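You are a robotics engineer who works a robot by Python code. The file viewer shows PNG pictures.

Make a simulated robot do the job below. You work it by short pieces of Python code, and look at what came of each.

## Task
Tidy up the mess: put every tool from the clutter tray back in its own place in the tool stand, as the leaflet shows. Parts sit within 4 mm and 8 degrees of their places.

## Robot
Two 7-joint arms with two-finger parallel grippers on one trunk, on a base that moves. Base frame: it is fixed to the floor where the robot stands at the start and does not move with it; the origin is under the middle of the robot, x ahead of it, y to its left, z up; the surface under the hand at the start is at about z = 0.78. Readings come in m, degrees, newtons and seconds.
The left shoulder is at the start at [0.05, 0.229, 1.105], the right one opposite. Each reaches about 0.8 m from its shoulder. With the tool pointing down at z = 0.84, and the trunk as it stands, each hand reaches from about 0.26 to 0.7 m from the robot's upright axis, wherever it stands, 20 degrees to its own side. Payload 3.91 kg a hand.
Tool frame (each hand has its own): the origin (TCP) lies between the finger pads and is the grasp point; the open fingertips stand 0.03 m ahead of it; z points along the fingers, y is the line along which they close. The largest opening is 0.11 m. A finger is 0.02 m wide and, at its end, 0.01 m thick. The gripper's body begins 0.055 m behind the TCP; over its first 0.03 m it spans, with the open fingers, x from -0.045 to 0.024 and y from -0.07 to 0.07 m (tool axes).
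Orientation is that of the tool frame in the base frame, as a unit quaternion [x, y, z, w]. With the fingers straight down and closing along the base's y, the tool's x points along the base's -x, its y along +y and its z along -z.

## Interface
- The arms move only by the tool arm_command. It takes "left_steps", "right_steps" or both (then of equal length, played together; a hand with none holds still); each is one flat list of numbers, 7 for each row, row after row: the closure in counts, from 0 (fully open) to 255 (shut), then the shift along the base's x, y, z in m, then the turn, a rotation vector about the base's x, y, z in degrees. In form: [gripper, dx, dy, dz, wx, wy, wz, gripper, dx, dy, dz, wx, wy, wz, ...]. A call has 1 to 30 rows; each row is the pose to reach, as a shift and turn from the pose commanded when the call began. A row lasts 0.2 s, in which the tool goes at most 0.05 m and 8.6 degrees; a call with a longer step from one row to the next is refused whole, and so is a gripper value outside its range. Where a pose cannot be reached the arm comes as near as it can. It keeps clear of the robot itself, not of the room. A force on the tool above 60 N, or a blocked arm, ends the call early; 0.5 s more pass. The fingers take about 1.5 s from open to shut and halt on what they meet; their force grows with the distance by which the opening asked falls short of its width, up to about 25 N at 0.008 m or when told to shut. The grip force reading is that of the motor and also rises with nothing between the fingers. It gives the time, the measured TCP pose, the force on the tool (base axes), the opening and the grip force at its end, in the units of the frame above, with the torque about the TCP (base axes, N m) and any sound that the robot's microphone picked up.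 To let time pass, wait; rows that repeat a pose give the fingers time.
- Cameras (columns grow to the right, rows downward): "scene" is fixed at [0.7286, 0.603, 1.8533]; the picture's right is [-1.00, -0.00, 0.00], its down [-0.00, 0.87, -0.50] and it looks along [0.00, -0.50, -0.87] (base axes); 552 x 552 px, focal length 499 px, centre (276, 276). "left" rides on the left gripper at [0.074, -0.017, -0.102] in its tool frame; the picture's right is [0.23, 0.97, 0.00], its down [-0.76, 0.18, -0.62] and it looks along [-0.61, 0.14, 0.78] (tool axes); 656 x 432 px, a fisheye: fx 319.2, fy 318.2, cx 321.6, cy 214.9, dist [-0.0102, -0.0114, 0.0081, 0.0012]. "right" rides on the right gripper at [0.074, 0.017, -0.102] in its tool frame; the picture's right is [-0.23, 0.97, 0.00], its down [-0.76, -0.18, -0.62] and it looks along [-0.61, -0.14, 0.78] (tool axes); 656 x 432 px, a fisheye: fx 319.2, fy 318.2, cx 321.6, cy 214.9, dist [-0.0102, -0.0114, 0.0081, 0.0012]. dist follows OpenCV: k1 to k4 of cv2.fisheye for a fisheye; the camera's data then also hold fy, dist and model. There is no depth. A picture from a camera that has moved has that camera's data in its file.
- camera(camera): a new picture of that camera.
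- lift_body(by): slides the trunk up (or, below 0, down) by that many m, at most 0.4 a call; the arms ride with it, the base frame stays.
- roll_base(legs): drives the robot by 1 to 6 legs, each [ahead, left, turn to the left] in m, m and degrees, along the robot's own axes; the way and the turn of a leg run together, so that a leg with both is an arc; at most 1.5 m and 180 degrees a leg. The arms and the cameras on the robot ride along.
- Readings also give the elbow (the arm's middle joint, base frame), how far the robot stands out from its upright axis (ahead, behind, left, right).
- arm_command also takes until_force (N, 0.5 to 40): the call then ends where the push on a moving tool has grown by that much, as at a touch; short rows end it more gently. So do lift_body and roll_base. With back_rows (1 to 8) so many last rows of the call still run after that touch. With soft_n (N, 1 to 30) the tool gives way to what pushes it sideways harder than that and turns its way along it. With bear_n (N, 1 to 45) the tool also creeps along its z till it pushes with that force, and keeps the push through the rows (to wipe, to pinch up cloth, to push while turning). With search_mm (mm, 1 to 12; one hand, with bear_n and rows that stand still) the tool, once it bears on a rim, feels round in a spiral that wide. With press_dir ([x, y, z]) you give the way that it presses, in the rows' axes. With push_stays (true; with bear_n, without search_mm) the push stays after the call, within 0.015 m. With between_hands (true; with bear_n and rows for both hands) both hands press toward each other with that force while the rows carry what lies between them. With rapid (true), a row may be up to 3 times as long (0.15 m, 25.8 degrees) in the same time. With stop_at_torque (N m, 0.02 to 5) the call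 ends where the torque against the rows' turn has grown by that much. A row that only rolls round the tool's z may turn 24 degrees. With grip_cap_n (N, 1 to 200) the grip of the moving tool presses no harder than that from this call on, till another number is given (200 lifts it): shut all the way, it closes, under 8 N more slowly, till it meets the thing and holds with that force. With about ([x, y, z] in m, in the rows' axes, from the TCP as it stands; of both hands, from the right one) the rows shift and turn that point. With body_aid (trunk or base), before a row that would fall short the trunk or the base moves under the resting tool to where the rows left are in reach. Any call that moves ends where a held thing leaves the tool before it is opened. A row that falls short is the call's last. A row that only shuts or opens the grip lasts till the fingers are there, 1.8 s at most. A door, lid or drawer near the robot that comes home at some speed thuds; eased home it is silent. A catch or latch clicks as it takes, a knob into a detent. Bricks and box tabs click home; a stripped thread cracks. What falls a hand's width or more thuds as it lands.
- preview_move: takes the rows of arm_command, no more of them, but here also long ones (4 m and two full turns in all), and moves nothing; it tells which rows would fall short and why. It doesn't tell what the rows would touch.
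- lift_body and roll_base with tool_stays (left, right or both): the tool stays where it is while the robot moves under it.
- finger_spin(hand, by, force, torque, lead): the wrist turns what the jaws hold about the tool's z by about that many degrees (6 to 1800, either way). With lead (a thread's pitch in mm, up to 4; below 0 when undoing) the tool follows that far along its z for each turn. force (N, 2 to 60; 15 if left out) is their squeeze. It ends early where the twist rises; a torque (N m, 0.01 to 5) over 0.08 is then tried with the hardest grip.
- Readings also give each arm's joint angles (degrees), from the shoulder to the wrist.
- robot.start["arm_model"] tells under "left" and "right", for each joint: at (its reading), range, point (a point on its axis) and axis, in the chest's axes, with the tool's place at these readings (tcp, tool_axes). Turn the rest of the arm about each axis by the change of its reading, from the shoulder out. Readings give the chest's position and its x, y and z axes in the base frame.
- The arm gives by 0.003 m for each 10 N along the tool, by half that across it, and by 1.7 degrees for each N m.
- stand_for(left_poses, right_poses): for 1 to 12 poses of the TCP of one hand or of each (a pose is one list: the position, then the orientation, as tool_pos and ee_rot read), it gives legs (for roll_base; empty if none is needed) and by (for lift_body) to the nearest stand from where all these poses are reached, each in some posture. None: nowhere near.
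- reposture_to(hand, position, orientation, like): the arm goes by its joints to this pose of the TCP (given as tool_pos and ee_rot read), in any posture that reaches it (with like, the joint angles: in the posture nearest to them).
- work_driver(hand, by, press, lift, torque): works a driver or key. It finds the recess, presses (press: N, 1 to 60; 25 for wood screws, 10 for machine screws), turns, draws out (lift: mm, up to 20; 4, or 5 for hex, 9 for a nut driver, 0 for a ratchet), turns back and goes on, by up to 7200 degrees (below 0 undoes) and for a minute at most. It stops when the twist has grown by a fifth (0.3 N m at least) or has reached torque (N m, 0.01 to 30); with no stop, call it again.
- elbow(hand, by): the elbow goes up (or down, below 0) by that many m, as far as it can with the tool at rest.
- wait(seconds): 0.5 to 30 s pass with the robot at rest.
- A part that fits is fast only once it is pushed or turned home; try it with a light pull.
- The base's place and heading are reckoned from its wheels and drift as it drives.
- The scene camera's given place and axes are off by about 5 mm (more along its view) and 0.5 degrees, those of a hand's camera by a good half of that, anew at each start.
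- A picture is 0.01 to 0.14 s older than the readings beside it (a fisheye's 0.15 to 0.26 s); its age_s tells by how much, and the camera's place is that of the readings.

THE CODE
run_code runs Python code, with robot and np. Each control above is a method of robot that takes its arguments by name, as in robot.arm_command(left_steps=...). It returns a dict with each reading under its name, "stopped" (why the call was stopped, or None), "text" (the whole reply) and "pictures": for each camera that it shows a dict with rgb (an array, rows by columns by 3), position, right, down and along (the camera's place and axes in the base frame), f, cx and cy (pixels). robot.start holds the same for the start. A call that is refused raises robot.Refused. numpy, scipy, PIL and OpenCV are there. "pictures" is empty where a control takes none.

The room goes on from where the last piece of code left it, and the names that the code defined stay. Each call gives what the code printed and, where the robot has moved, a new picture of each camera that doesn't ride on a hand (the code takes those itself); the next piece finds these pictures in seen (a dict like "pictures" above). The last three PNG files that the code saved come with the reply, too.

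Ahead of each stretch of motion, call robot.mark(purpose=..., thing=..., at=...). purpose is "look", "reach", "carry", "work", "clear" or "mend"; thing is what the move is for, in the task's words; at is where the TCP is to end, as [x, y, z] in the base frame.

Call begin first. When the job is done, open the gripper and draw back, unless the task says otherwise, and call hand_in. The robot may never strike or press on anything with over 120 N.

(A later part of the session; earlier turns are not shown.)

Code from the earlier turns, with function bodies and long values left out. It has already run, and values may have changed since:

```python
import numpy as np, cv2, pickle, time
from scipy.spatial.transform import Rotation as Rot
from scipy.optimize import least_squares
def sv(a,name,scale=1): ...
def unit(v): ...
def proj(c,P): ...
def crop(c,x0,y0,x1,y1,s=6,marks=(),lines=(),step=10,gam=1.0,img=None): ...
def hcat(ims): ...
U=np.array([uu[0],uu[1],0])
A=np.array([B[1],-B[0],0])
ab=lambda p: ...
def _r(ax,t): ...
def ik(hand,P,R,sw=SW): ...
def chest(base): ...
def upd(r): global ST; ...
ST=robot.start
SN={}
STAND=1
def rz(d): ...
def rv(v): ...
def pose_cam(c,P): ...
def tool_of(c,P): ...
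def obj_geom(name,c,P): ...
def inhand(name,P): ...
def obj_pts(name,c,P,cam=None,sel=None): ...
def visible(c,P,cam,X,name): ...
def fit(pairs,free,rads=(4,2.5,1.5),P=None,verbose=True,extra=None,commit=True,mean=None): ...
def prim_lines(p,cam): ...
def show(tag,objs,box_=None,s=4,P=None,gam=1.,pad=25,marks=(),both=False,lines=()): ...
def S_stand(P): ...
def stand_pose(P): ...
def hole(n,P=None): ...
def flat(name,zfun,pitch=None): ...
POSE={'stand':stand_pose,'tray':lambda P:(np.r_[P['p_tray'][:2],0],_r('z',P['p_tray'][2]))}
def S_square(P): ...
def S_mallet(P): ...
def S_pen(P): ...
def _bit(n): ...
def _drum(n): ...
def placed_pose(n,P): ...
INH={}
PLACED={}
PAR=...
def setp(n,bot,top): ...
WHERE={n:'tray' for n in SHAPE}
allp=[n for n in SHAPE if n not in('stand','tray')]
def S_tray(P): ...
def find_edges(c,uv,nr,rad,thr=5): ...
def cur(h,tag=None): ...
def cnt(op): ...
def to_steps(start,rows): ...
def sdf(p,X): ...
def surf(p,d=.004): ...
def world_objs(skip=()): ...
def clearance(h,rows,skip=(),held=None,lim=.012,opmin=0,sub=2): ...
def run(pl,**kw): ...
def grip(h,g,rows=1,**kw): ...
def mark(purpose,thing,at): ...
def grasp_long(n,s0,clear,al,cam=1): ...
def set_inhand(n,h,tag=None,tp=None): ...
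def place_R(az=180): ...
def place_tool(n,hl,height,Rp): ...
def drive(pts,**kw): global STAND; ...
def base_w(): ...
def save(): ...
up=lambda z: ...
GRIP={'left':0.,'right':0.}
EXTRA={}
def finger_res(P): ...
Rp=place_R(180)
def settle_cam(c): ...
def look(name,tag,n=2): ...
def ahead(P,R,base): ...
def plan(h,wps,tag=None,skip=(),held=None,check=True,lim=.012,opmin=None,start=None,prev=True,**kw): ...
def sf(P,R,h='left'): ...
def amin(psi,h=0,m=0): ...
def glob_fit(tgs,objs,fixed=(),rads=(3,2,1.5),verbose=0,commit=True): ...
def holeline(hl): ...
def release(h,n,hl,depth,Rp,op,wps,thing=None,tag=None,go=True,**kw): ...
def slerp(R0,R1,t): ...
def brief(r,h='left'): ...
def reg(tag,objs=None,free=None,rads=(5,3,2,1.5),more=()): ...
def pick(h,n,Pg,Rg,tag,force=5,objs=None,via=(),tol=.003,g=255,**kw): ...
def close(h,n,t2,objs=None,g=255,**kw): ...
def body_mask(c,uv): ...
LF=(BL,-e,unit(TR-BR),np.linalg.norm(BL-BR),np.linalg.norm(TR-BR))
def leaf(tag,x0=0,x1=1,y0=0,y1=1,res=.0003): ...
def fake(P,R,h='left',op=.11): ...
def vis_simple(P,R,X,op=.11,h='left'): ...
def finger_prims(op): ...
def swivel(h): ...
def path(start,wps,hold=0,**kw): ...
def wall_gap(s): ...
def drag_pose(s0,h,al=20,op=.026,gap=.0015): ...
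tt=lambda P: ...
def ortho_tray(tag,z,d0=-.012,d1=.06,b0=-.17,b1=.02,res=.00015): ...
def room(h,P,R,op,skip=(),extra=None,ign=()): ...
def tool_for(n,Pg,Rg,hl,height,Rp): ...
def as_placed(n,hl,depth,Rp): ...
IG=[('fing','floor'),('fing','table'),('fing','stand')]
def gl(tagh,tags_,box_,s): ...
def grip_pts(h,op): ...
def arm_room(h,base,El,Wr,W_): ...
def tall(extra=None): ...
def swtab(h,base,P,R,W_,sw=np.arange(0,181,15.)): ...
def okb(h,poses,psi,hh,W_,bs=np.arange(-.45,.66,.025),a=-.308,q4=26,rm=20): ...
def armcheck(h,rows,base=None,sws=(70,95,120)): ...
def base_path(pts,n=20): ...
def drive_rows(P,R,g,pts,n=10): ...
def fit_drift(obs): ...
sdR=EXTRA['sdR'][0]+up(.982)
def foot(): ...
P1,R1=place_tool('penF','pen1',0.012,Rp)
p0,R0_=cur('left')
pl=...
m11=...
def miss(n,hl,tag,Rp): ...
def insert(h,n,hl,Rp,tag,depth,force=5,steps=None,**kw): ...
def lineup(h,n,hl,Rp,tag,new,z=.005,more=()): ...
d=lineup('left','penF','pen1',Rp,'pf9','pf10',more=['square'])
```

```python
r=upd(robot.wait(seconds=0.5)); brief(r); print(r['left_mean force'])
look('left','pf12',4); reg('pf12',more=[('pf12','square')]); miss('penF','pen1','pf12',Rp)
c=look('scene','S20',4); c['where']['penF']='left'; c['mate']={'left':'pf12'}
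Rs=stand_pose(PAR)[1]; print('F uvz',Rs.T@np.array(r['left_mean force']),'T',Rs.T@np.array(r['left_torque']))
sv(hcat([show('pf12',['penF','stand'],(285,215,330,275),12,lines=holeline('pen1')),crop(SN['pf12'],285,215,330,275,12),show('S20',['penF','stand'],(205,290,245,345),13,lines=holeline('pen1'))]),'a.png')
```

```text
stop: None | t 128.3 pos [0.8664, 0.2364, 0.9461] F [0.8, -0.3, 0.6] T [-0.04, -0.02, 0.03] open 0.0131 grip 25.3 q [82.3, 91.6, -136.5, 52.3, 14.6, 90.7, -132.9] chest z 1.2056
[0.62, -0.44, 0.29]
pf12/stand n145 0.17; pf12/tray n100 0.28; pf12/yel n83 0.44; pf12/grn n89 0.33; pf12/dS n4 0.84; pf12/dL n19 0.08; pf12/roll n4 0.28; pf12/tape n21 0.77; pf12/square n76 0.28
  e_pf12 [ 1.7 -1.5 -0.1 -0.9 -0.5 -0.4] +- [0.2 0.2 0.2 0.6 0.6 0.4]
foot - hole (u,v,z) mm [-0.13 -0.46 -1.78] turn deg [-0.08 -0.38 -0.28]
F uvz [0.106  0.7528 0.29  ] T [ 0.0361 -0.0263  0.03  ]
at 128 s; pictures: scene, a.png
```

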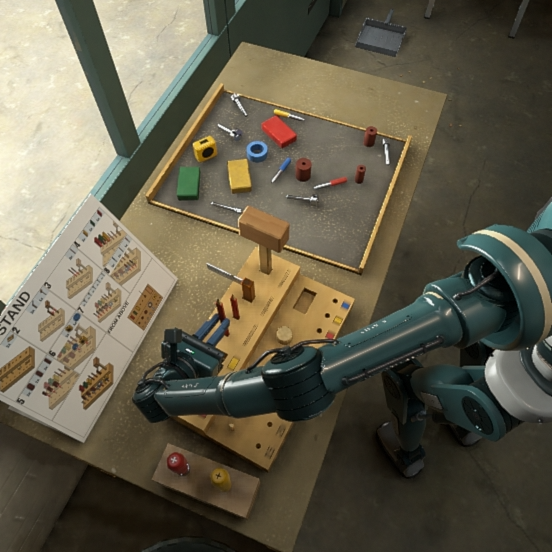

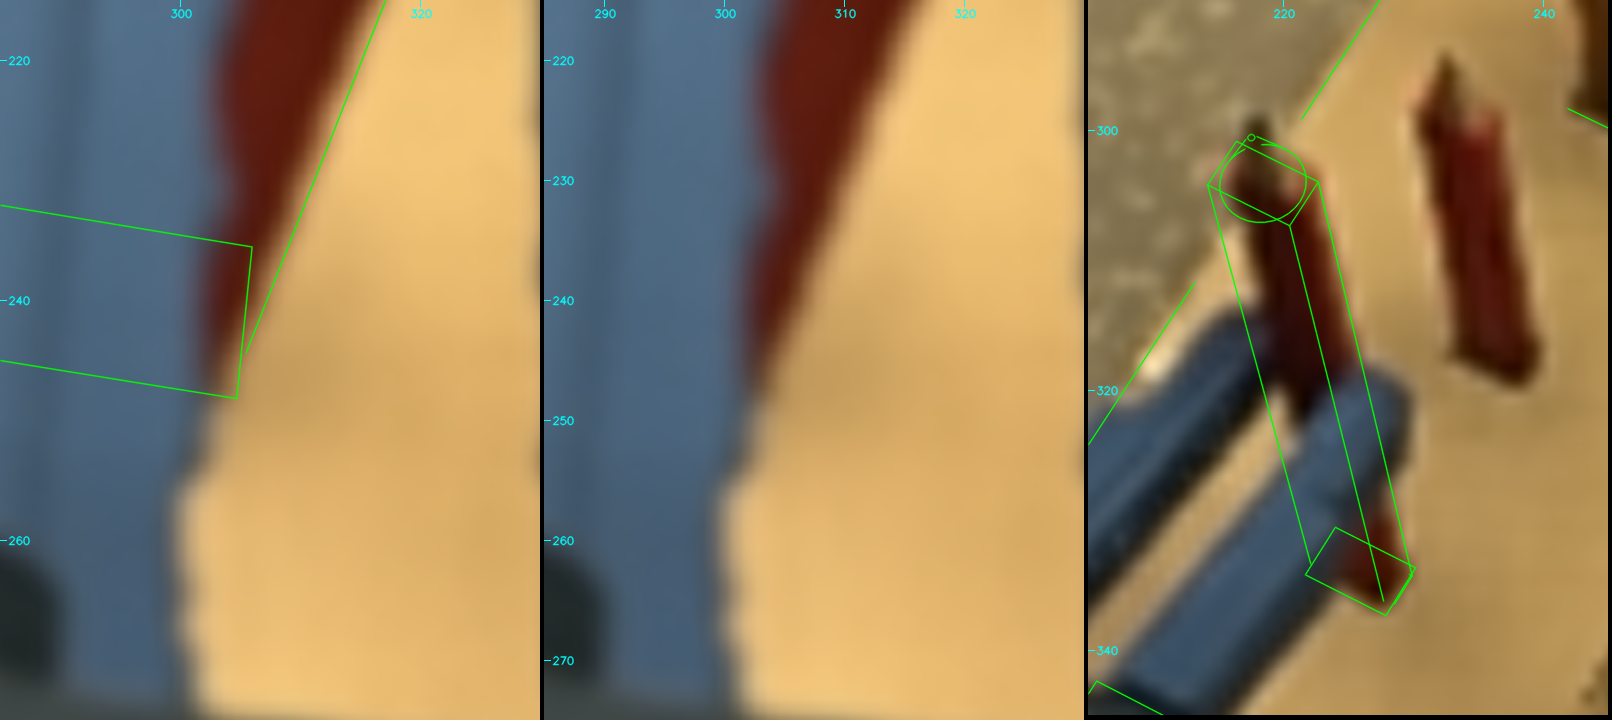

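```python
zs=np.r_[-.002,-.004,-.007,np.arange(-.011,-.054,-.005),np.arange(-.054,-.0646,-.002)]
r=insert('left','penF','pen1',Rp,'pf12',.06,force=5,steps=zs)
look('left','pf13',3); reg('pf13',more=[('pf13','square')]); miss('penF','pen1','pf13',Rp)
sv(show('pf13',['penF','stand','square','mallet','penN'],(100,0,560,310),2.4),'a.png')
```

```text
clear: body-stand 0.6@7, fing-stand 4.6@7 (7 rows)
stop: stopped in row 18 (left hand): the force on the tool changed by as much as was asked; the  | t 132.6 pos [0.8663, 0.2343, 0.8871] F [-0.2, -1.3, 0.4] T [-0.11, 0.04, 0.0] open 0.0131 grip 25.2 q [48.2, 79.6, -121.7, 40.5, 31.3, 95.0, -142.0] chest z 1.2077
  off target mm [-1.9  0.1  3.3] deg [ 0.05 -0.15  0.24]
foot height mm -60.8
pf13/stand n187 0.23; pf13/tray n89 0.25; pf13/grn n50 0.26; pf13/square n30 0.49
  e_pf13 [ 1.3 -0.4  0.3 -1.7 -0.1 -0. ] +- [0.2 0.2 0.2 0.7 0.6 0.5]
foot - hole (u,v,z) mm [  0.12   0.   -60.58] turn deg [0.18 0.15 0.25]
at 133 s; pictures: scene, a.png
```

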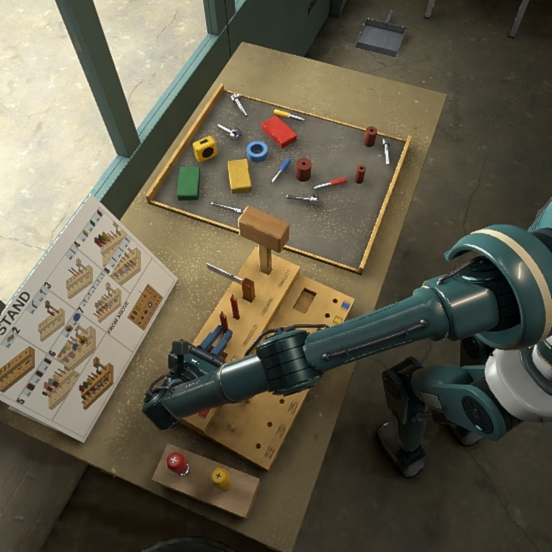

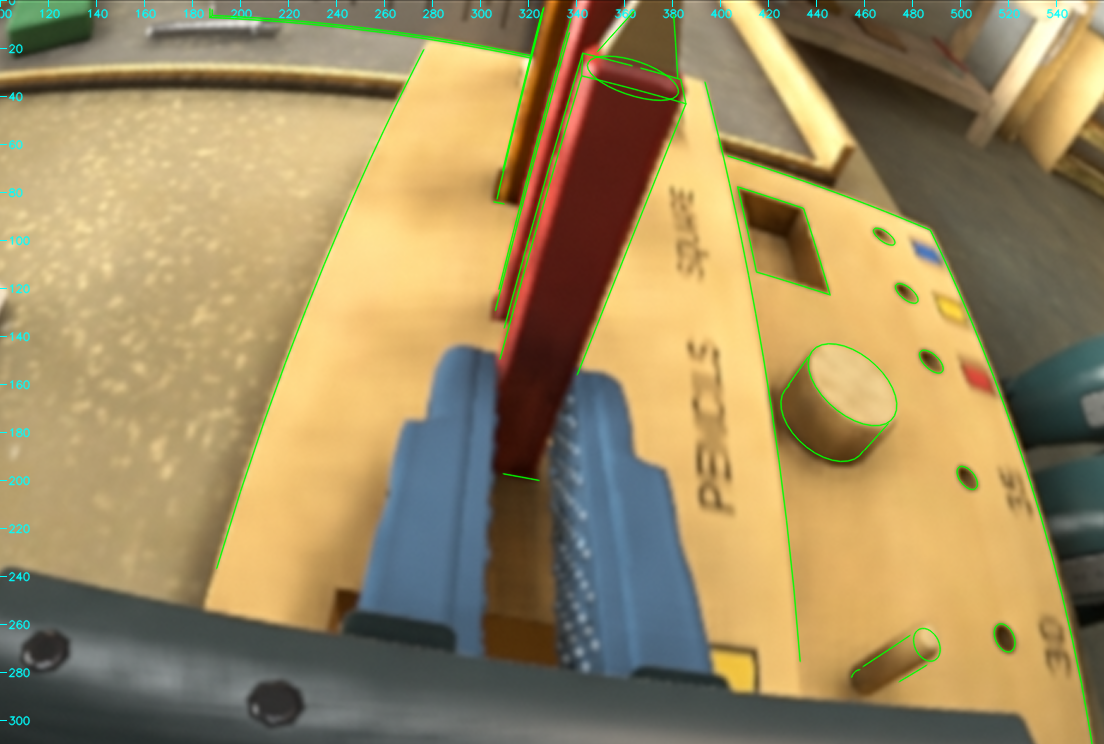

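```python
r=release('left','penF','pen1',.0605,Rp,.032,[-U*.012+up(.03),-U*.03+up(.075)]); PLACED['penN']=('pen2',.0605,Rp); save()
look('left','y0',2); look('scene','S21',2)
PAR['blk']=np.array([.1,.055,.024]); Wt=tall()
for al in (20,30,40):
    Pg,Rg=grasp_long('yel',.08,.003,al,1); pk=[(Pg,Rg),(Pg+up(.07),Rg)]; plc=[tool_for('yel',Pg,Rg,'yel',z,Rp) for z in (-.045,.03)]
    print(al,room('left',*plc[0],.072,ign=IG))
    for hh in (.1,.16):
        print('  h',hh,' | '.join(okb('left',pk,psi,hh,Wt)+'>'+okb('left',plc,psi,hh,Wt) for psi in (-30,-45,-60)))
sv(show('y0',['penF','stand','square','mallet','penN'],(100,0,560,310),2.4),'a.png')
```

```text
clear: body-stand 4.0@1, fing-penF 7.3@2, fing-stand 7.7@1 (6 rows)
stop: None | t 134.7 pos [0.8809, 0.2618, 0.9611] F [0.3, -0.5, 0.0] T [-0.01, 0.01, -0.01] open 0.032 grip 0.1 q [57.6, 91.2, -114.8, 46.4, 17.1, 96.1, -133.0] chest z 1.2078
  off target mm [ 1.2  0.7 -1. ] deg [-0.08 -0.05  0.06]
20 (8.0, 'wrist', 'sdR')
  h 0.1 -0.17.. 0.03 >      -       | -0.25..-0.02 >      -       | -0.22.. 0.00 >      -      
  h 0.16       -      >      -       | -0.17.. 0.13 >      -       | -0.17.. 0.08 >      -      
30 (14.7, 'wrist', 'sdR')
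  h 0.1 -0.20.. 0.00 > 0.23.. 0.23  | -0.25..-0.02 > 0.23.. 0.23  | -0.22.. 0.00 > 0.25.. 0.28 
  h 0.16       -      >      -       | -0.17.. 0.03 > 0.25.. 0.28  | -0.17.. 0.05 > 0.28.. 0.30 
40 (36.4, 'wrist', 'sdR')
  h 0.1 -0.17..-0.07 > 0.18.. 0.35  | -0.22..-0.07 > 0.18.. 0.35  | -0.20..-0.05 > 0.23.. 0.40 
  h 0.16 -0.05.. 0.00 > 0.23.. 0.65  | -0.15..-0.02 > 0.23.. 0.50  | -0.15.. 0.00 > 0.25.. 0.53
at 135 s; pictures: scene, a.png
```

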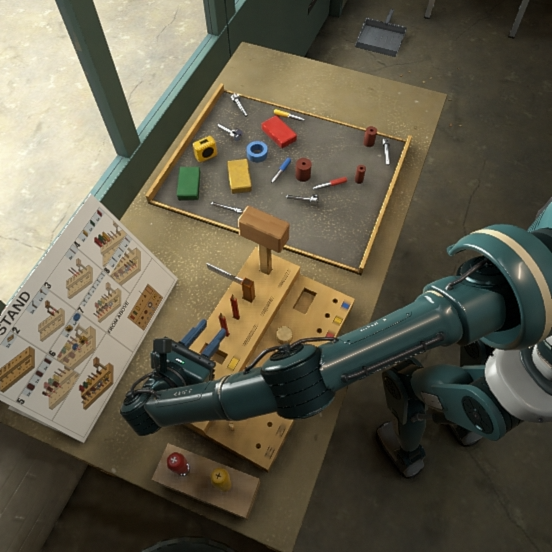

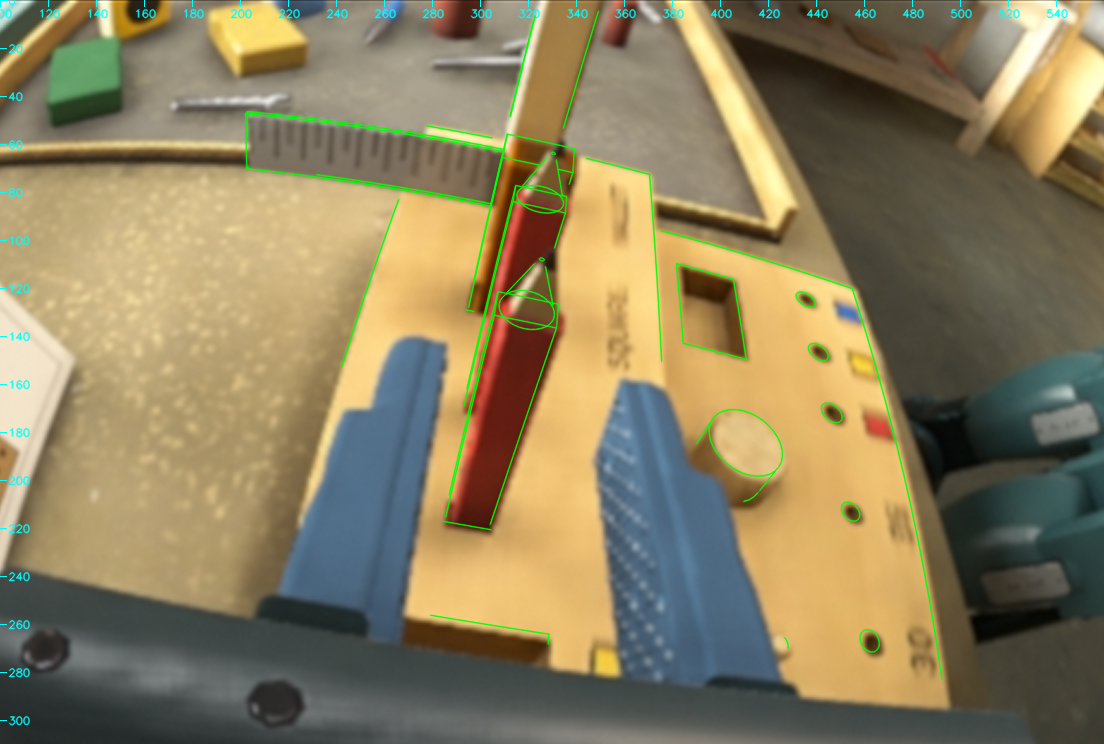

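```python
m12=r'''
def ori(R0,R1,t,want=None):
    """swing the fingers' direction and roll about it; want: the roll (deg) to be nearest to"""
    z0,z1=R0[:,2],R1[:,2]; w=np.cross(z0,z1); w=unit(w)*np.arctan2(np.linalg.norm(w),z0@z1) if np.linalg.norm(w)>1e-6 else np.zeros(3)
    M=(rv(w)@R0).T@R1; th=np.arctan2(M[1,0],M[0,0])
    if want is not None: th+=2*np.pi*np.round((np.radians(want)-th)/(2*np.pi))
    if t is None: return np.degrees(th),np.degrees(np.linalg.norm(w))
    return rv(w*t)@R0@_r('z',th*t)
def sols(h,P,R,base=None,sw=95):
    c,Rc=chest(base or base_w()); r=ik(h,Rc.T@(P-c),Rc.T@R,np.radians([sw]))
    print('far' if r is None else [np.round(q).astype(int).tolist() for q,m in zip(r[0],r[4]) if m>-8])
def drivecheck(h,P,R,g,pts,**kw):
    clearance(h,drive_rows(P,R,g,pts),**kw); b0=base_w(); W_=tall(); c,Rc=chest(b0); r=ik(h,Rc.T@(P-c),Rc.T@R,np.radians([70,95,120.]))
    print('arm room on the way',np.round(np.min([arm_room(h,tuple(q)+(b0[3],),r[1][:3],r[2],W_) for q in base_path(pts)],0)*1e3))
'''
exec(m12); open('mov.py','a').write(m12)
fit([(t,n) for t in ['S0','L1','L2','R1','R2','ma2','ma3','lf1','pf1','pf9','pf12','sq7'] for n in ('yel','grn','red')],{'blk':.002,'p_yel':[.003,.003,.03],'p_grn':[.003,.003,.03],'p_red':[.003,.003,.03]},rads=(2,1.5),verbose=0); print(PAR['blk'],PAR['p_yel'],PAR['p_grn'],PAR['p_red'])
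YP=(-.313,-.10,-43); Pg,Rg=grasp_long('yel',.08,.003,40); g=cnt(.074)
Pc,Rc_=ahead(Pg+up(.24),Rg,YP); p,R=cur('left'); print(ab(Pc),ori(R,Rc_,None,-180)); sols('left',Pc,Rc_); sols('left',Pg,Rg,YP+(.1,))
pl=plan('left',[(p+up(.07)-U*.01,ori(R,Rc_,.1,-180),GRIP['left']),(p+.5*(Pc-p)+up(.07),ori(R,Rc_,.55,-180),g),(Pc,Rc_,g)],lim=.04,w=8.2); armcheck('left',pl['rows'])
drivecheck('left',Pc,Rc_,g,[YP],lim=.05)
```

```text
[0.0989 0.054  0.0227] [ 0.856  -0.3489  1.7401] [ 0.9846 -0.3233  1.6069] [ 0.7707 -0.5066  2.2151]
[0.415 0.429] (np.float64(-202.21298569745474), np.float64(41.875337779420974))
[[55, 95, -59, 74, 122, -56, -46], [55, 95, -59, 74, -58, 56, 134]]
[[11, 70, -28, 53, 124, -43, -70], [11, 70, -28, 53, -56, 43, 110]]
clear: wrist-sdR 24.6@1, fing-penF 25.0@1 (29 rows)
every row is in reach
arm room by swivel (70, 95, 120) [32. 36. 39.] rows [1 1 1] swivel now 145
base to bench min 0.313
clear: cam-mallet 40.2@6 (10 rows)
arm room on the way [ 82. 123. 131.]
at 135 s; pictures: scene
```

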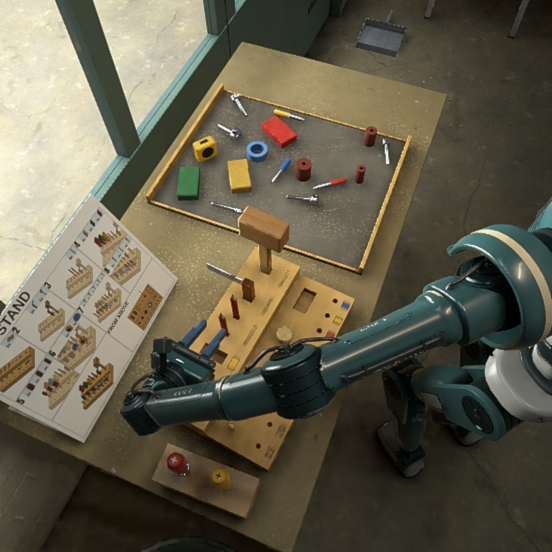

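```python
Pg,Rg=grasp_long('yel',.08,.003,40,-1)
print(room('left',Pg,Rg,.074,skip=['yel'],ign=IG),room('left',*tool_for('yel',Pg,Rg,'yel',-.045,Rp),.074,ign=IG))
YQ=(-.313,.23,-43)
Pc,Rc_=ahead(Pg+up(.24),Rg,YP); print(ab(Pc),ori(R,Rc_,None)); sols('left',Pc,Rc_); sols('left',Pg,Rg,YP+(.1,)); sols('left',*tool_for('yel',Pg,Rg,'yel',-.045,Rp),YQ+(.1,),sw=120)
pl=plan('left',[(p+up(.07)-U*.01,ori(R,Rc_,.25),GRIP['left']),(Pc,Rc_,g)],lim=.04,w=8.2); armcheck('left',pl['rows'])
drivecheck('left',Pc,Rc_,g,[YP],lim=.05)
```

```text
(30.8, 'fing', 'nB') (35.8, 'wrist', 'sdR')
[0.415 0.429] (np.float64(-22.212985697454755), np.float64(41.875337779420974))
[[55, 95, -59, 74, 122, -56, 134], [55, 95, -59, 74, -58, 56, -46]]
[[11, 70, -28, 53, 124, -43, 110], [11, 70, -28, 53, -56, 43, -70]]
[[-70, 77, 36, 50, 156, -85, -124], [-70, 77, 36, 50, -24, 85, 56], [110, 103, -144, 50, 156, -85, -124], [110, 103, -144, 50, -24, 85, 56]]
clear: fing-penF 25.1@1, wrist-sdR 25.3@1 (10 rows)
every row is in reach
arm room by swivel (70, 95, 120) [33. 37. 40.] rows [1 1 1] swivel now 145
base to bench min 0.313
clear: all over 50 mm (10 rows)
arm room on the way [ 82. 123. 131.]
at 135 s; pictures: scene
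```

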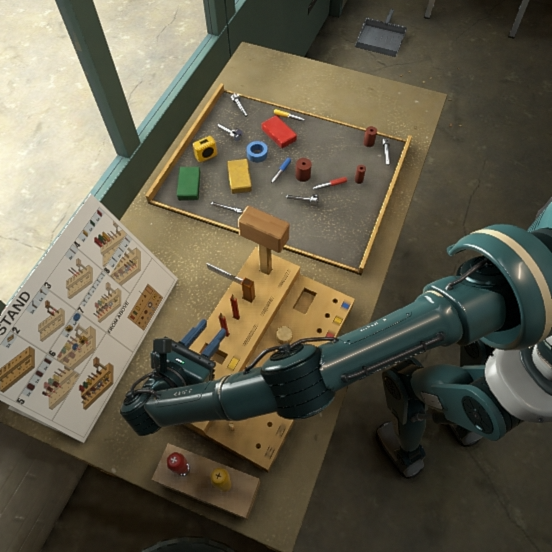

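```python
mark('reach','yellow sanding block',Pg); r=run(pl)
if not r['stopped']:
    drive([YP]); look('left','y1',3)
    reg('y1',free={'D%d'%STAND:[.01,.01,.02]},rads=(8,5,3,2)); print(base_w(),ST['left_joint angles'],ab(np.array(ST['left_elbow'])),ST['left_elbow'][2])
    pl=plan('left',[(Pg+up(.035),Rg,g)],lim=.03,hold=1); armcheck('left',pl['rows']+[(Pg,Rg,g)])
    sv(show('y1',['tray','stand']+[n for n in allp if WHERE[n]=='tray'],(0,0,656,330),2.4),'a.png')
```

```text
stop: None | t 137.3 pos [0.9616, 0.1126, 1.0614] F [0.1, -0.7, -0.6] T [-0.05, 0.0, 0.01] open 0.074 grip 0.1 q [45.8, 95.2, -50.5, 73.3, -57.4, 56.3, -46.2] chest z 1.2047
  off target mm [-0.2  0.1 -0.2] deg [-0.02  0.22  0.01]
legs [[0.2699, -0.2551, 0.33]]
stop None base (-0.307, -0.098, -42.7, 0.101) chest z 1.204
   stops so far : 1
y1/tray n71 0.19; y1/yel n40 0.19; y1/grn n21 0.31; y1/red n82 0.59; y1/dS n59 0.15; y1/dM n58 0.13; y1/roll n58 0.17; y1/tape n70 0.63
  D6 [-13.9 -16.1  -8. ] +- [0.2 0.3 0.5]
(-0.308, -0.104, -42.5, 0.101) [45.8, 95.3, -50.6, 73.4, -57.3, 56.2, -46.3] [0.096 0.284] 1.2241
clear: fing-yel 18.3@8 (9 rows)
every row is in reach
arm room by swivel (70, 95, 120) [44. 43. 56.] rows [5 8 8] swivel now 96
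at 140 s; pictures: scene, a.png
```

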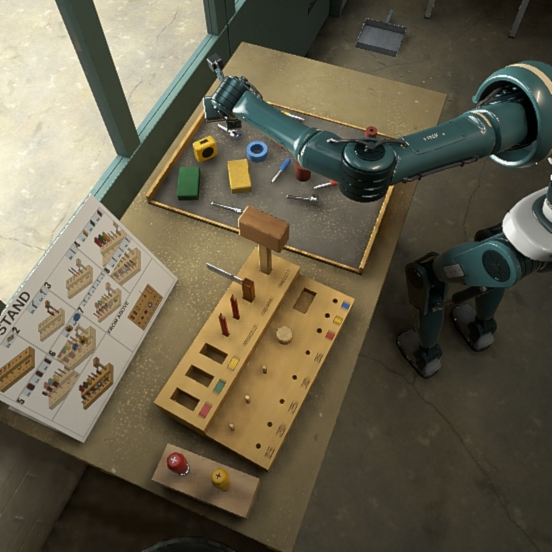

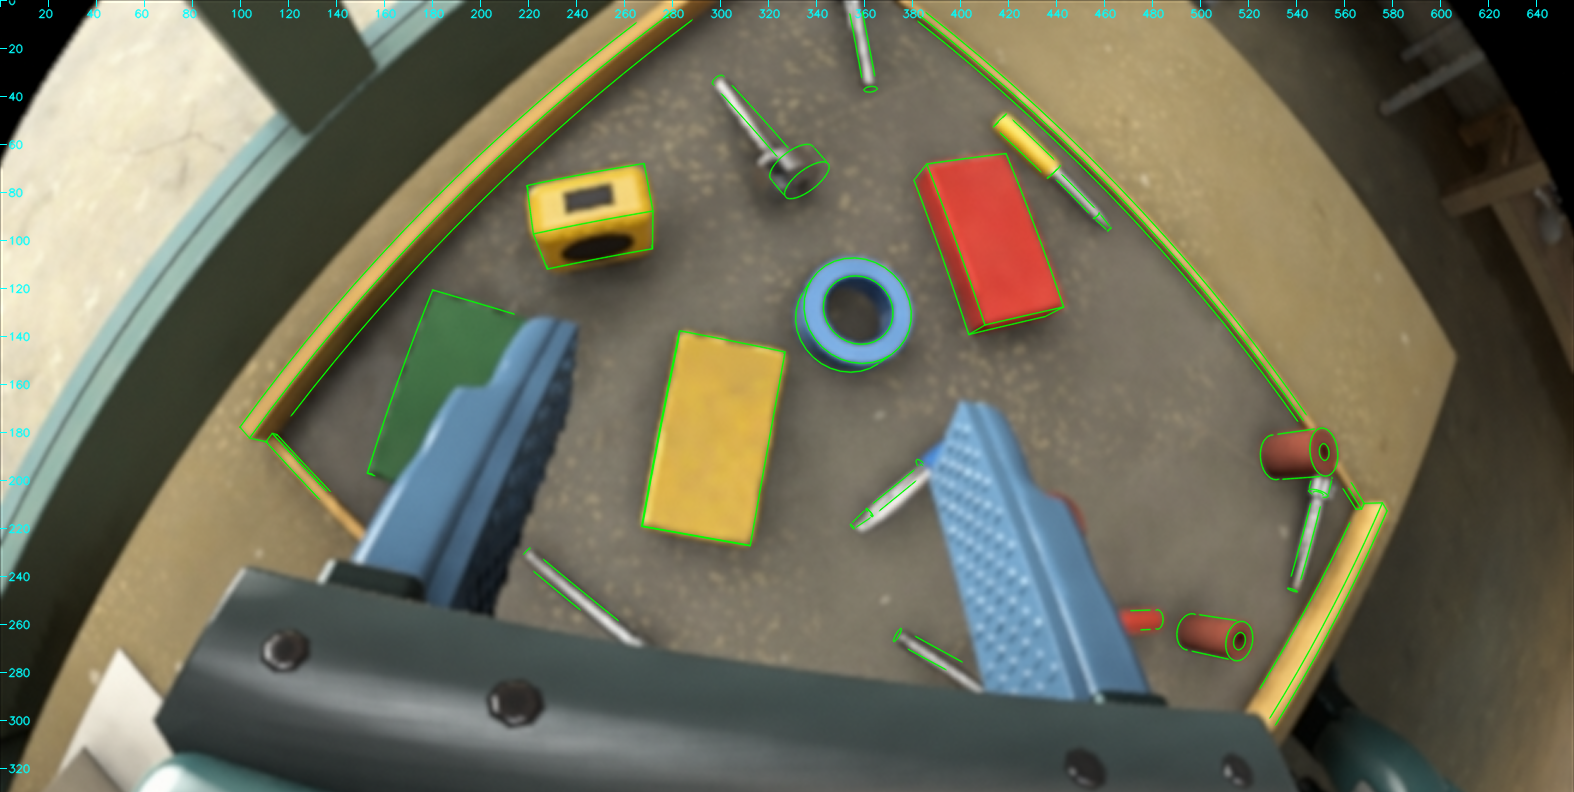

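```python
import time
for k in PAR:
    if k[:2]!='e_': print(k,np.round(PAR[k]*1e3,1))
r=run(pl); look('left','y2',3); reg('y2')
sv(show('y2',['yel','grn','tray'],(0,0,656,432),2),'a.png')
```

```text
he_scene [-0.6  2.7 -3.2 -7.8 -9.5 -3.3]
he_left [ 1.1 -1.5  2.1 -2.4  2.7  5.7]
he_right [ 2.5 -1.5  4.4  2.5 -4.  -8.2]
zt [781.5]
zf [789.6]
p_stand [  753.6   458.5 -2048.2]
f_stand [825.9 860.  141.7 420.1 259.9  38.   99.9 207.9   5.    6.1  26.3  56.6   9.6  15.5  19.3  25.2  19.5  25.1  61.5  33.3   4.4  28.6  16.7  19.6]
holes [ 30.   78.  131.  189.1 252.1 310.  352.1 394.   35.   90.1 145.3 195.3 240.2 295.3 375.2  33.6 100.3 168.4 260.9 362.1]
p_tray [ 363.  -439.  -372.6]
f_tray [468.5 598.3   9.1  25.5   6.    6. ]
p_square [  527.7  -318.1 -1647.6]
f_square [120.4  23.5  16.3  90.2  23.7   2.2]
p_mallet [ 769.7 -205.3 2664.5]
f_mallet [199.7  23.2  16.1  95.2  54.3  40.4  62.5]
p_penN [  519.2  -178.5 -2090. ]
p_penF [  987.9  -385.5 -1912.5]
pen [149.  14.   8.  15.]
p_yel [ 856.  -348.9 1740.1]
p_grn [ 984.6 -323.3 1606.9]
p_red [ 770.7 -506.6 2215.1]
blk [98.9 54.  22.7]
p_nB [  763.3  -283.7 -2132.7]
p_nY [ 663.3 -520.4 -388.6]
p_nR [  648.8  -266.  -2825.6]
nail [12.  50.9 97.9  2.6  6. ]
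p_bitA [ 918.1 -212.6 2806.9]
p_bitB [ 921.4 -503.4 2515.7]
p_bitC [  836.1  -538.  -1094. ]
p_bitD [  435.   -352.7 -1579.9]
p_bitE [ 718.7 -237.3 2974.4]
bit [74. 14.  4.]
f_bitA [6.]
f_bitD [8.]
f_bitC [10.]
f_bitE [12.5]
f_bitB [15.]
p_dS [ 520.1 -297.6    0. ]
f_dS [12.  49.2  5.3]
p_dM [ 481.5 -436.2    0. ]
f_dM [15.9 49.5  5.5]
p_dL [ 672.9 -312.5    0. ]
f_dL [20.9 49.4  5.2]
p_roll [ 801.5 -389.5    0. ]
f_roll [28.9 23.5 18.7]
p_tape [  946.4  -384.6 -2587.6]
f_tape [57.9 26.7 52.4]
D1 [ 0.3 -1.5 -9.9]
fing [29.3  9.7 55.9]
h_square [0. 0. 0. 0. 0. 0.]
D2 [ 0.3 -0.3 -8.3]
D3 [ 1.2 -0.9 -9.6]
h_mallet [-0.  -0.4 -0.   0.   0.   0. ]
h_penN [0. 0. 0. 0. 0. 0.]
D4 [-10.6 -14.3  -6.6]
h_penF [0. 0. 0. 0. 0. 0.]
D5 [ -7.1 -12.3 -12. ]
D6 [-13.9 -16.1  -8. ]
stop: None | t 142.1 pos [0.8544, -0.2356, 0.8564] F [-0.1, -0.8, -0.9] T [0.03, -0.03, -0.01] open 0.074 grip 0.1 q [31.7, 81.1, -63.3, 60.5, -34.2, 36.5, -74.8] chest z 1.2063
  off target mm [-1.   1.1 -0.2] deg [-0.19 -0.03 -0.23]
y2/tray n22 0.36; y2/yel n52 0.25; y2/grn n66 0.53; y2/red n56 0.68; y2/dS n48 0.25; y2/dM n22 0.30; y2/dL n60 0.16; y2/roll n54 0.27; y2/tape n15 0.27
  e_y2 [ 1.3  0.6  3.4  0.1 -0.5 -0.7] +- [0.1 0.1 0.2 1.3 0.7 0.4]
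at 142 s; pictures: scene, a.png
```

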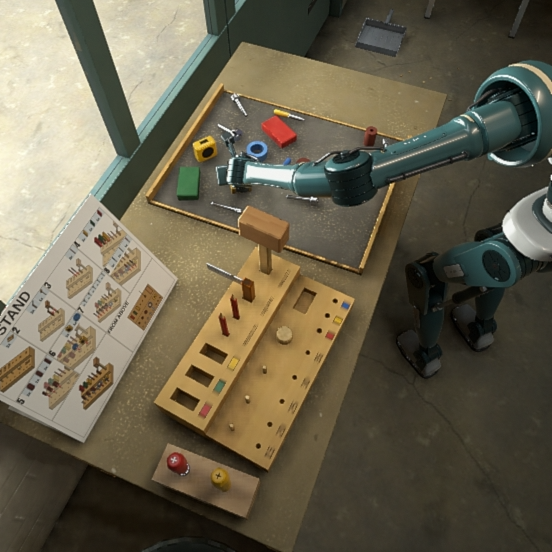

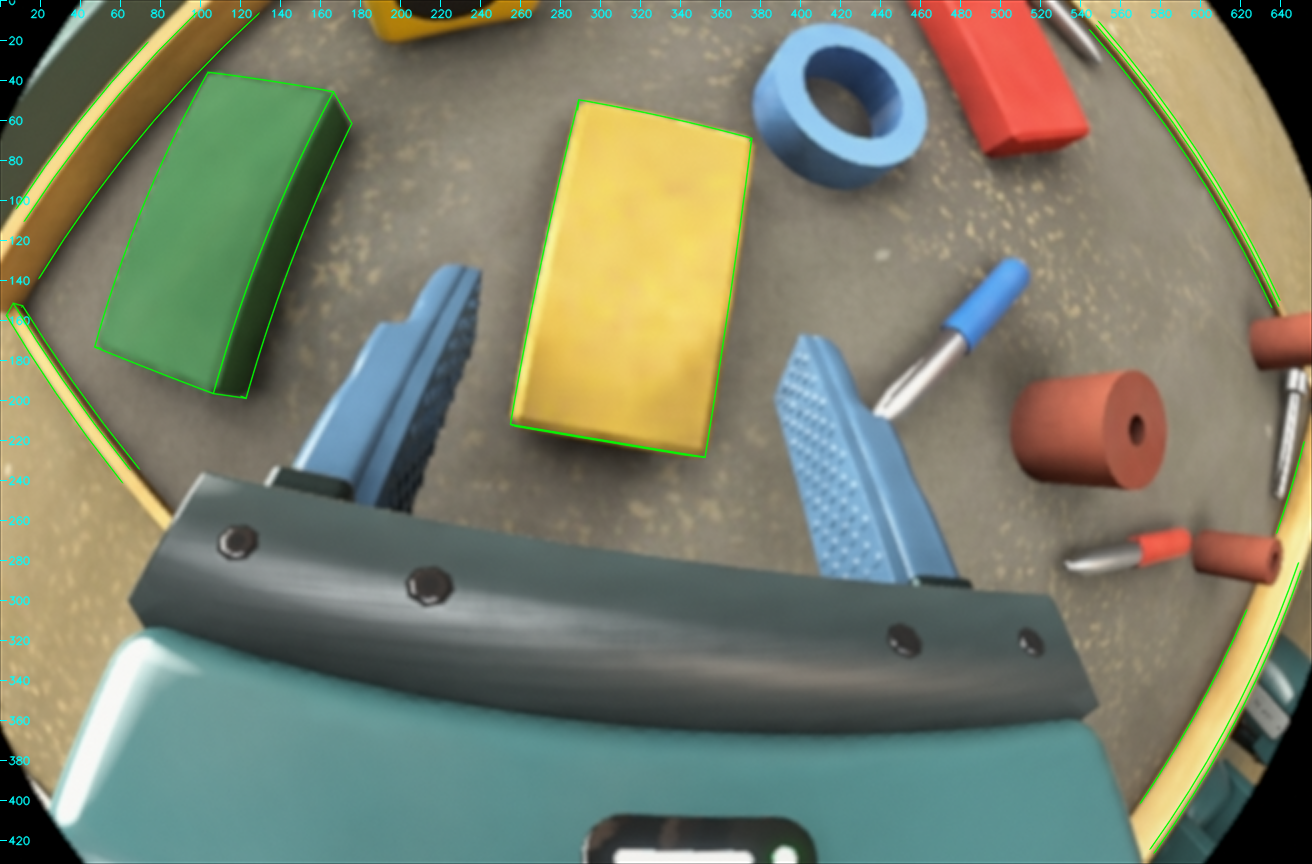

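```python
t3=pick('left','yel',Pg,Rg,'y2')
if t3: sv(show(t3,['yel','grn','tray'],(0,0,656,432),2),'a.png')
```

```text
clear: fing-floor 3.0@4, fing-yel 9.9@2, fing-table 11.1@4 (4 rows)
stop: None | t 144.2 pos [0.8541, -0.2402, 0.819] F [-0.8, -1.0, -0.2] T [0.0, 0.01, 0.03] open 0.074 grip 0.1 q [29.9, 75.0, -62.4, 53.3, -32.3, 36.8, -79.8] chest z 1.2063
  off target mm [-1.3 -3.5 -2.6] deg [-0.12  0.11 -0.1 ]
y2d/tray n3 1.23; y2d/yel n40 0.47; y2d/grn n65 0.46; y2d/red n40 0.80; y2d/dS n16 0.15; y2d/dM n5 0.82; y2d/dL n60 0.18; y2d/roll n42 0.34
  e_y2d [ 2.1  0.8  0.1 -0.3 -0.1 -2.4] +- [0.1 0.1 0.1 1.4 0.8 0.4]
left to go mm [-0.5  2.6  2.5]
part shift [-0.3  0.1 -2.9]
NOT CLOSED
at 144 s; pictures: scene
```

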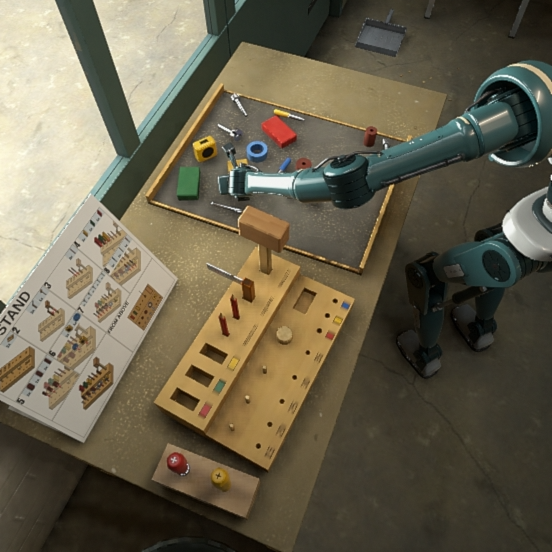

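```python
t3=close('left','yel','y2d')
sv(show(t3,['yel','grn','tray'],(0,0,656,432),2),'a.png')
Rp=place_R(180)
print(INH['yel'], ST['left_opening'])
```

```text
stop: None | t 145.4 pos [0.8541, -0.2402, 0.8191] F [1.2, -0.4, -0.7] T [0.01, -0.03, 0.02] open 0.0541 grip 25.0 q [30.0, 75.2, -62.7, 53.9, -32.9, 36.1, -78.6] chest z 1.2063
y2dg/tray n1 1.45; y2dg/grn n68 0.42; y2dg/red n46 0.96; y2dg/dS n17 0.13; y2dg/dL n60 0.16; y2dg/roll n40 0.18
  e_y2dg [ 2.2  1.1 -0.1 -0.1 -1.  -0.4] +- [0.1 0.1 0.1 1.5 0.9 0.4]
in hand [0.0567 0.     0.0706]
(array([0.0567, 0.    , 0.0706]), array([[-0.7696, -0.    ,  0.6385],
       [-0.    ,  1.    , -0.    ],
       [-0.6385, -0.    , -0.7696]]), array([0.  , 0.  , 0.02])) 0.0541
at 145 s; pictures: scene, a.png
```

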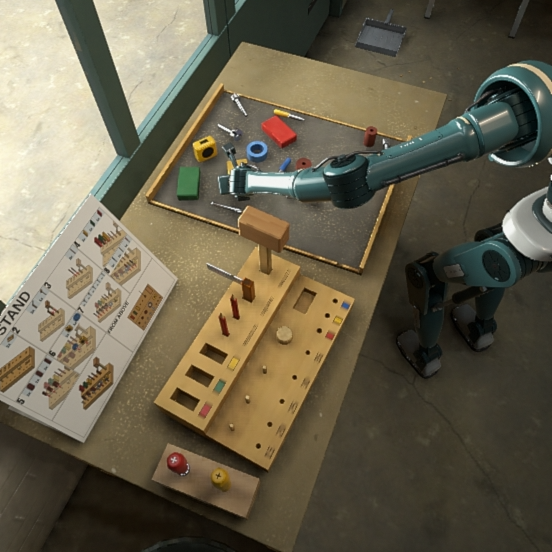

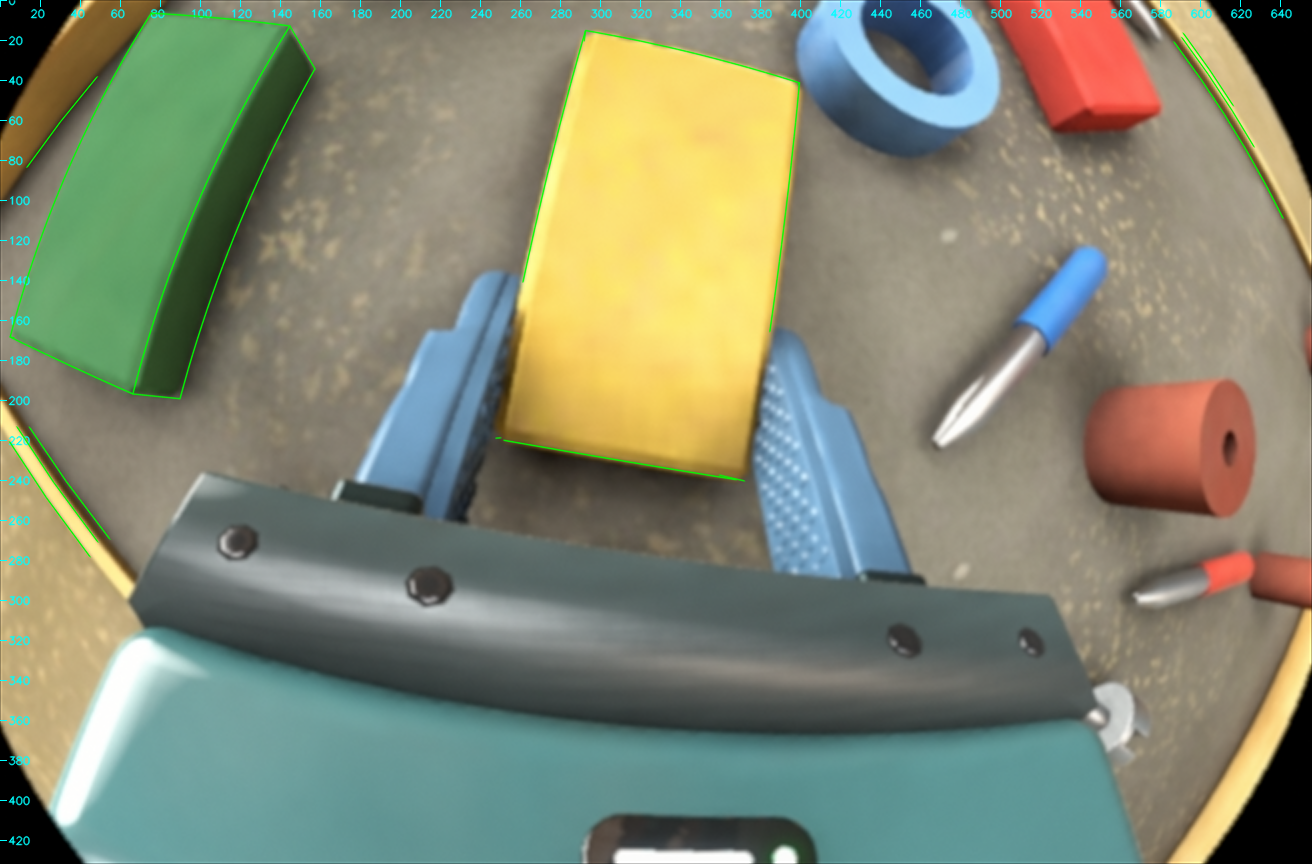

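```python
PAR['blk']=np.array([.0991,.0542,.0242])
for n in ('yel','grn','red'): POSE[n]=flat(n,lambda P:.0227-P['blk'][2]/2)
WHERE['yel']='tray'; set_inhand('yel','left',t3); print(INH['yel'][0])
YQ=(-.313,.23,-43)
print('hole',ab(hole('yel')),hole('yel'))
P5,R5=place_tool('yel','yel',.005,Rp); Pd,Rd=place_tool('yel','yel',-.05,Rp)
print('tool at mouth',ab(P5),P5,R5[:,2]); print(room('left',Pd,Rd,.066))
for z in (.12,.15,.18,.21):
    Pa,Ra=place_tool('yel','yel',z,Rp); Pb,Rb=ahead(Pa,Ra,YQ); print(z,ab(Pb),Pb[2]); sols('left',Pb,Rb)
    drivecheck('left',Pb,Rb,255,[YQ],held='yel',opmin=.054,lim=.05)
for P,R in ((P5,R5),(Pd,Rd)): sols('left',P,R,YQ+(.101,)); print(swtab('left',YQ+(.101,),P,R,tall()))
print(ori(cur('left')[1],Rb,None), ST['left_joint angles'])
```

```text
[0.0563 0.     0.0711]
hole [0.287 0.533] [0.8715 0.2339 0.86  ]
tool at mouth [0.289 0.551] [0.8802 0.2507 0.9537] [-0.3536 -0.6836 -0.6385]
(12.2, 'fing', 'stand')
0.12 [0.292 0.222] 1.0687001219798271
[[87, 112, -92, 63, 143, -97, -101], [87, 112, -92, 63, -37, 97, 79]]
base to bench min 0.309
clear: held-mallet -18.9@3, fing-mallet -6.8@3, held-penN 16.5@7, held-penF 16.5@8, body-mallet 36.4@1, held-square 49.6@5 (10 rows)
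arm room on the way [ 92. 113. 119.]
0.15 [0.292 0.222] 1.0987001219798271
[[80, 112, -84, 63, 144, -98, -99], [80, 112, -84, 63, -36, 98, 81]]
base to bench min 0.309
clear: held-mallet -18.9@3, fing-mallet 23.2@3, held-penN 46.5@7, held-penF 46.5@8 (10 rows)
arm room on the way [114. 138. 146.]
0.18 [0.292 0.222] 1.1287001219798272
[[73, 113, -76, 62, 146, -101, -97], [73, 113, -76, 62, -34, 101, 83]]
base to bench min 0.309
clear: held-mallet -9.0@3 (10 rows)
arm room on the way [136. 162. 175.]
0.21 [0.292 0.222] 1.1587001219798272
[[66, 113, -68, 61, 148, -103, -95], [66, 113, -68, 61, -32, 103, 85]]
base to bench min 0.309
clear: held-mallet 21.0@2 (10 rows)
arm room on the way [157. 186. 203.]
[[-63, 69, 54, 57, 136, -92, -110], [-63, 69, 54, 57, -44, 92, 70], [117, 111, -126, 57, 136, -92, -110], [117, 111, -126, 57, -44, 92, 70]]
(np.float64(56.71327686933449), array([-18.4265, -12.3261,  -5.416 ,   1.7955,   8.9056,  15.5694,  20.6026,  22.4215,  28.9998,  31.6041,  31.7276,  30.1053,  26.8592]), array([79.5339, 76.4708, 74.4697, 74.1399, 75.5219, 78.466 , 80.9566, 83.532 , 84.4334, 84.4334, 84.4334, 84.4334, 84.4334]))
[[-46, 68, 36, 49, 133, -91, -116], [-46, 68, 36, 49, -47, 91, 64], [134, 112, -144, 49, 133, -91, -116], [134, 112, -144, 49, -47, 91, 64]]
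(np.float64(49.2862222782727), array([-12.1109,  -7.1218,  -1.2644,   5.0125,  11.3206,  17.3158,  22.6795,  13.5398,   1.8506,   0.9432,  32.3611,  31.0122,   7.3102]), array([49.3811, 47.1919, 45.4221, 44.2232, 43.7033, 43.9103, 44.8239, 46.3596, 48.3822, 50.5498, 50.5498, 50.5498, 50.5498]))
(np.float64(-153.3292736038382), np.float64(27.832263288064166)) [30.0, 75.2, -62.7, 53.9, -32.9, 36.1, -78.6]
at 145 s; pictures: none, as the robot has not moved
```

```python
p0,R0=cur('left',t3)
for z,da in ((.14,.09),(.16,.09),(.16,.11),(.225,0)):
    Pa,Ra=place_tool('yel','yel',z,Rp); Pb,Rb=ahead(Pa+A*da,Ra,YQ); print(z,da,ab(Pb),Pb[2]); sols('left',Pb,Rb)
    drivecheck('left',Pb,Rb,255,[YQ],held='yel',opmin=.054,lim=.05)
    wps=[(p0+up(.035),R0,255,.7),(p0+.35*(Pb-p0)*[1,1,0]+up(.13),ori(R0,Rb,.25),255),(p0+.7*(Pb-p0)*[1,1,0]+up(.22),ori(R0,Rb,.6),255),(Pb,Rb,255)]
    pl=plan('left',wps,tag=t3,held='yel',lim=.04); armcheck('left',pl['rows'])
```

```text
0.14 0.09 [0.382 0.222] 1.0887001219798271
far
base to bench min 0.309
clear: fing-mallet 32.7@4, held-mallet 38.8@4 (10 rows)
Traceback (most recent call last):
  File "code92", line 4, in <module>
    drivecheck('left',Pb,Rb,255,[YQ],held='yel',opmin=.054,lim=.05)
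    ~~~~~~~~~~^^^^^^^^^^^^^^^^^^^^^^^^^^^^^^^^^^^^^^^^^^^^^^^^^^^^^
TypeError: 'NoneType' object is not subscriptable
at 145 s; pictures: none, as the robot has not moved
```

```python
Pa,Ra=place_tool('yel','yel',.225,Rp); Pb,Rb=ahead(Pa,Ra,YQ); print(ab(Pb),Pb[2]); sols('left',Pb,Rb)
drivecheck('left',Pb,Rb,255,[YQ],held='yel',opmin=.054,lim=.05)
d=(Pb-p0)*[1,1,0]
wps=[(p0+up(.035),R0,255,.7),(p0+.2*d+up(.15),ori(R0,Rb,.25),255),(p0+.55*d+up(.28),ori(R0,Rb,.6),255),(Pb,Rb,255)]
pl=plan('left',wps,tag=t3,held='yel',lim=.05); armcheck('left',pl['rows'])
for i in range(0,len(pl['rows']),4): sols('left',*pl['rows'][i][:2])
```

```text
[0.292 0.222] 1.173700121979827
[[63, 113, -64, 60, 149, -104, -95], [63, 113, -64, 60, -31, 104, 85]]
base to bench min 0.309
clear: held-mallet 36.0@2 (10 rows)
arm room on the way [167. 197. 216.]
clear: held-floor 1.5@1, fing-floor 3.4@1, held-table 9.6@1, fing-table 11.5@1, held-roll 17.2@1, body-bitA 37.1@1, fing-nB 41.1@1, fing-bitA 44.0@1, held-bitA 44.9@2, body-floor 49.3@1 (26 rows)
every row is in reach
arm room by swivel (70, 95, 120) [34. 43. 53.] rows [7 5 5] swivel now 114
[[11, 69, -28, 54, 123, -42, 111], [11, 69, -28, 54, -57, 42, -69]]
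[[-12, 78, -2, 65, 121, -49, 135], [-12, 78, -2, 65, -59, 49, -45]]
[[-62, 80, 53, 71, 127, -60, 164], [-62, 80, 53, 71, -53, 60, -16], [118, 100, -127, 71, 127, -60, 164], [118, 100, -127, 71, -53, 60, -16]]
[[83, 103, -88, 72, 134, -72, -169], [83, 103, -88, 72, -46, 72, 11]]
[[69, 108, -72, 69, 141, -83, -142], [69, 108, -72, 69, -39, 83, 38]]
[[65, 111, -66, 65, 145, -95, -117], [65, 111, -66, 65, -35, 95, 63]]
[[63, 113, -64, 60, 149, -104, -95], [63, 113, -64, 60, -31, 104, 85]]
at 145 s; pictures: scene
```

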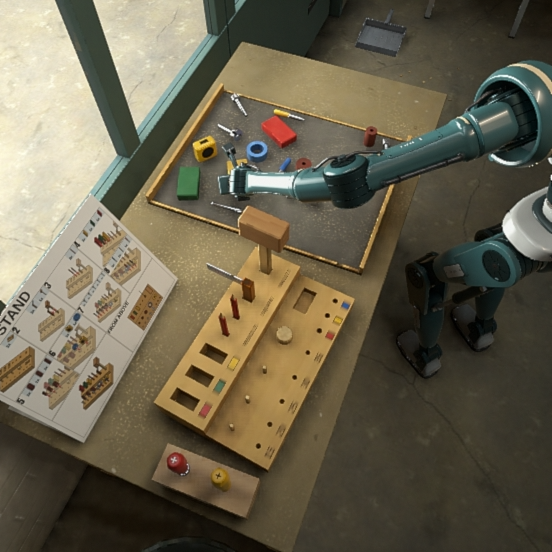

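```python
wps=[(p0+up(.035),R0,255,.7),(p0+.08*d+up(.15),ori(R0,Rb,.25),255),(p0+.5*d+up(.28),ori(R0,Rb,.6),255),(Pb,Rb,255)]
pl=plan('left',wps,tag=t3,held='yel',lim=.02); armcheck('left',pl['rows'])
mark('carry','yellow sanding block',place_tool('yel','yel',-.045,Rp)[0])
r=run(pl)
if not r['stopped'] and abs(r['left_opening']-.054)<.002:
    p,R=cur('left'); drivecheck('left',p,R,255,[YQ],held='yel',opmin=.054,lim=.03)
    drive([YQ]); look('left','y3',3)
    sv(show('y3',['stand','yel','mallet','square','penN','penF'],(0,0,656,432),2),'a.png')
```

```text
clear: held-floor 1.5@1, fing-floor 3.4@1, held-table 9.6@1, fing-table 11.5@1, held-roll 17.2@1 (26 rows)
every row is in reach
arm room by swivel (70, 95, 120) [42. 45. 58.] rows [6 3 3] swivel now 114
stop: None | t 151.0 pos [0.7736, -0.0359, 1.174] F [-0.5, -0.3, 0.2] T [0.03, 0.05, -0.01] open 0.0541 grip 24.9 q [29.8, 121.5, -64.5, 60.9, -4.6, 98.6, 68.6] chest z 1.2058
  off target mm [-2.8  0.3  0.3] deg [ 0.24 -0.47 -0.43]
base to bench min 0.309
clear: all over 30 mm (10 rows)
arm room on the way [168. 198. 217.]
legs [[-0.231, 0.2422, -0.49]]
stop None base (-0.314, 0.228, -42.7, 0.102) chest z 1.2052
   stops so far : 1
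at 154 s; pictures: scene, a.png
```

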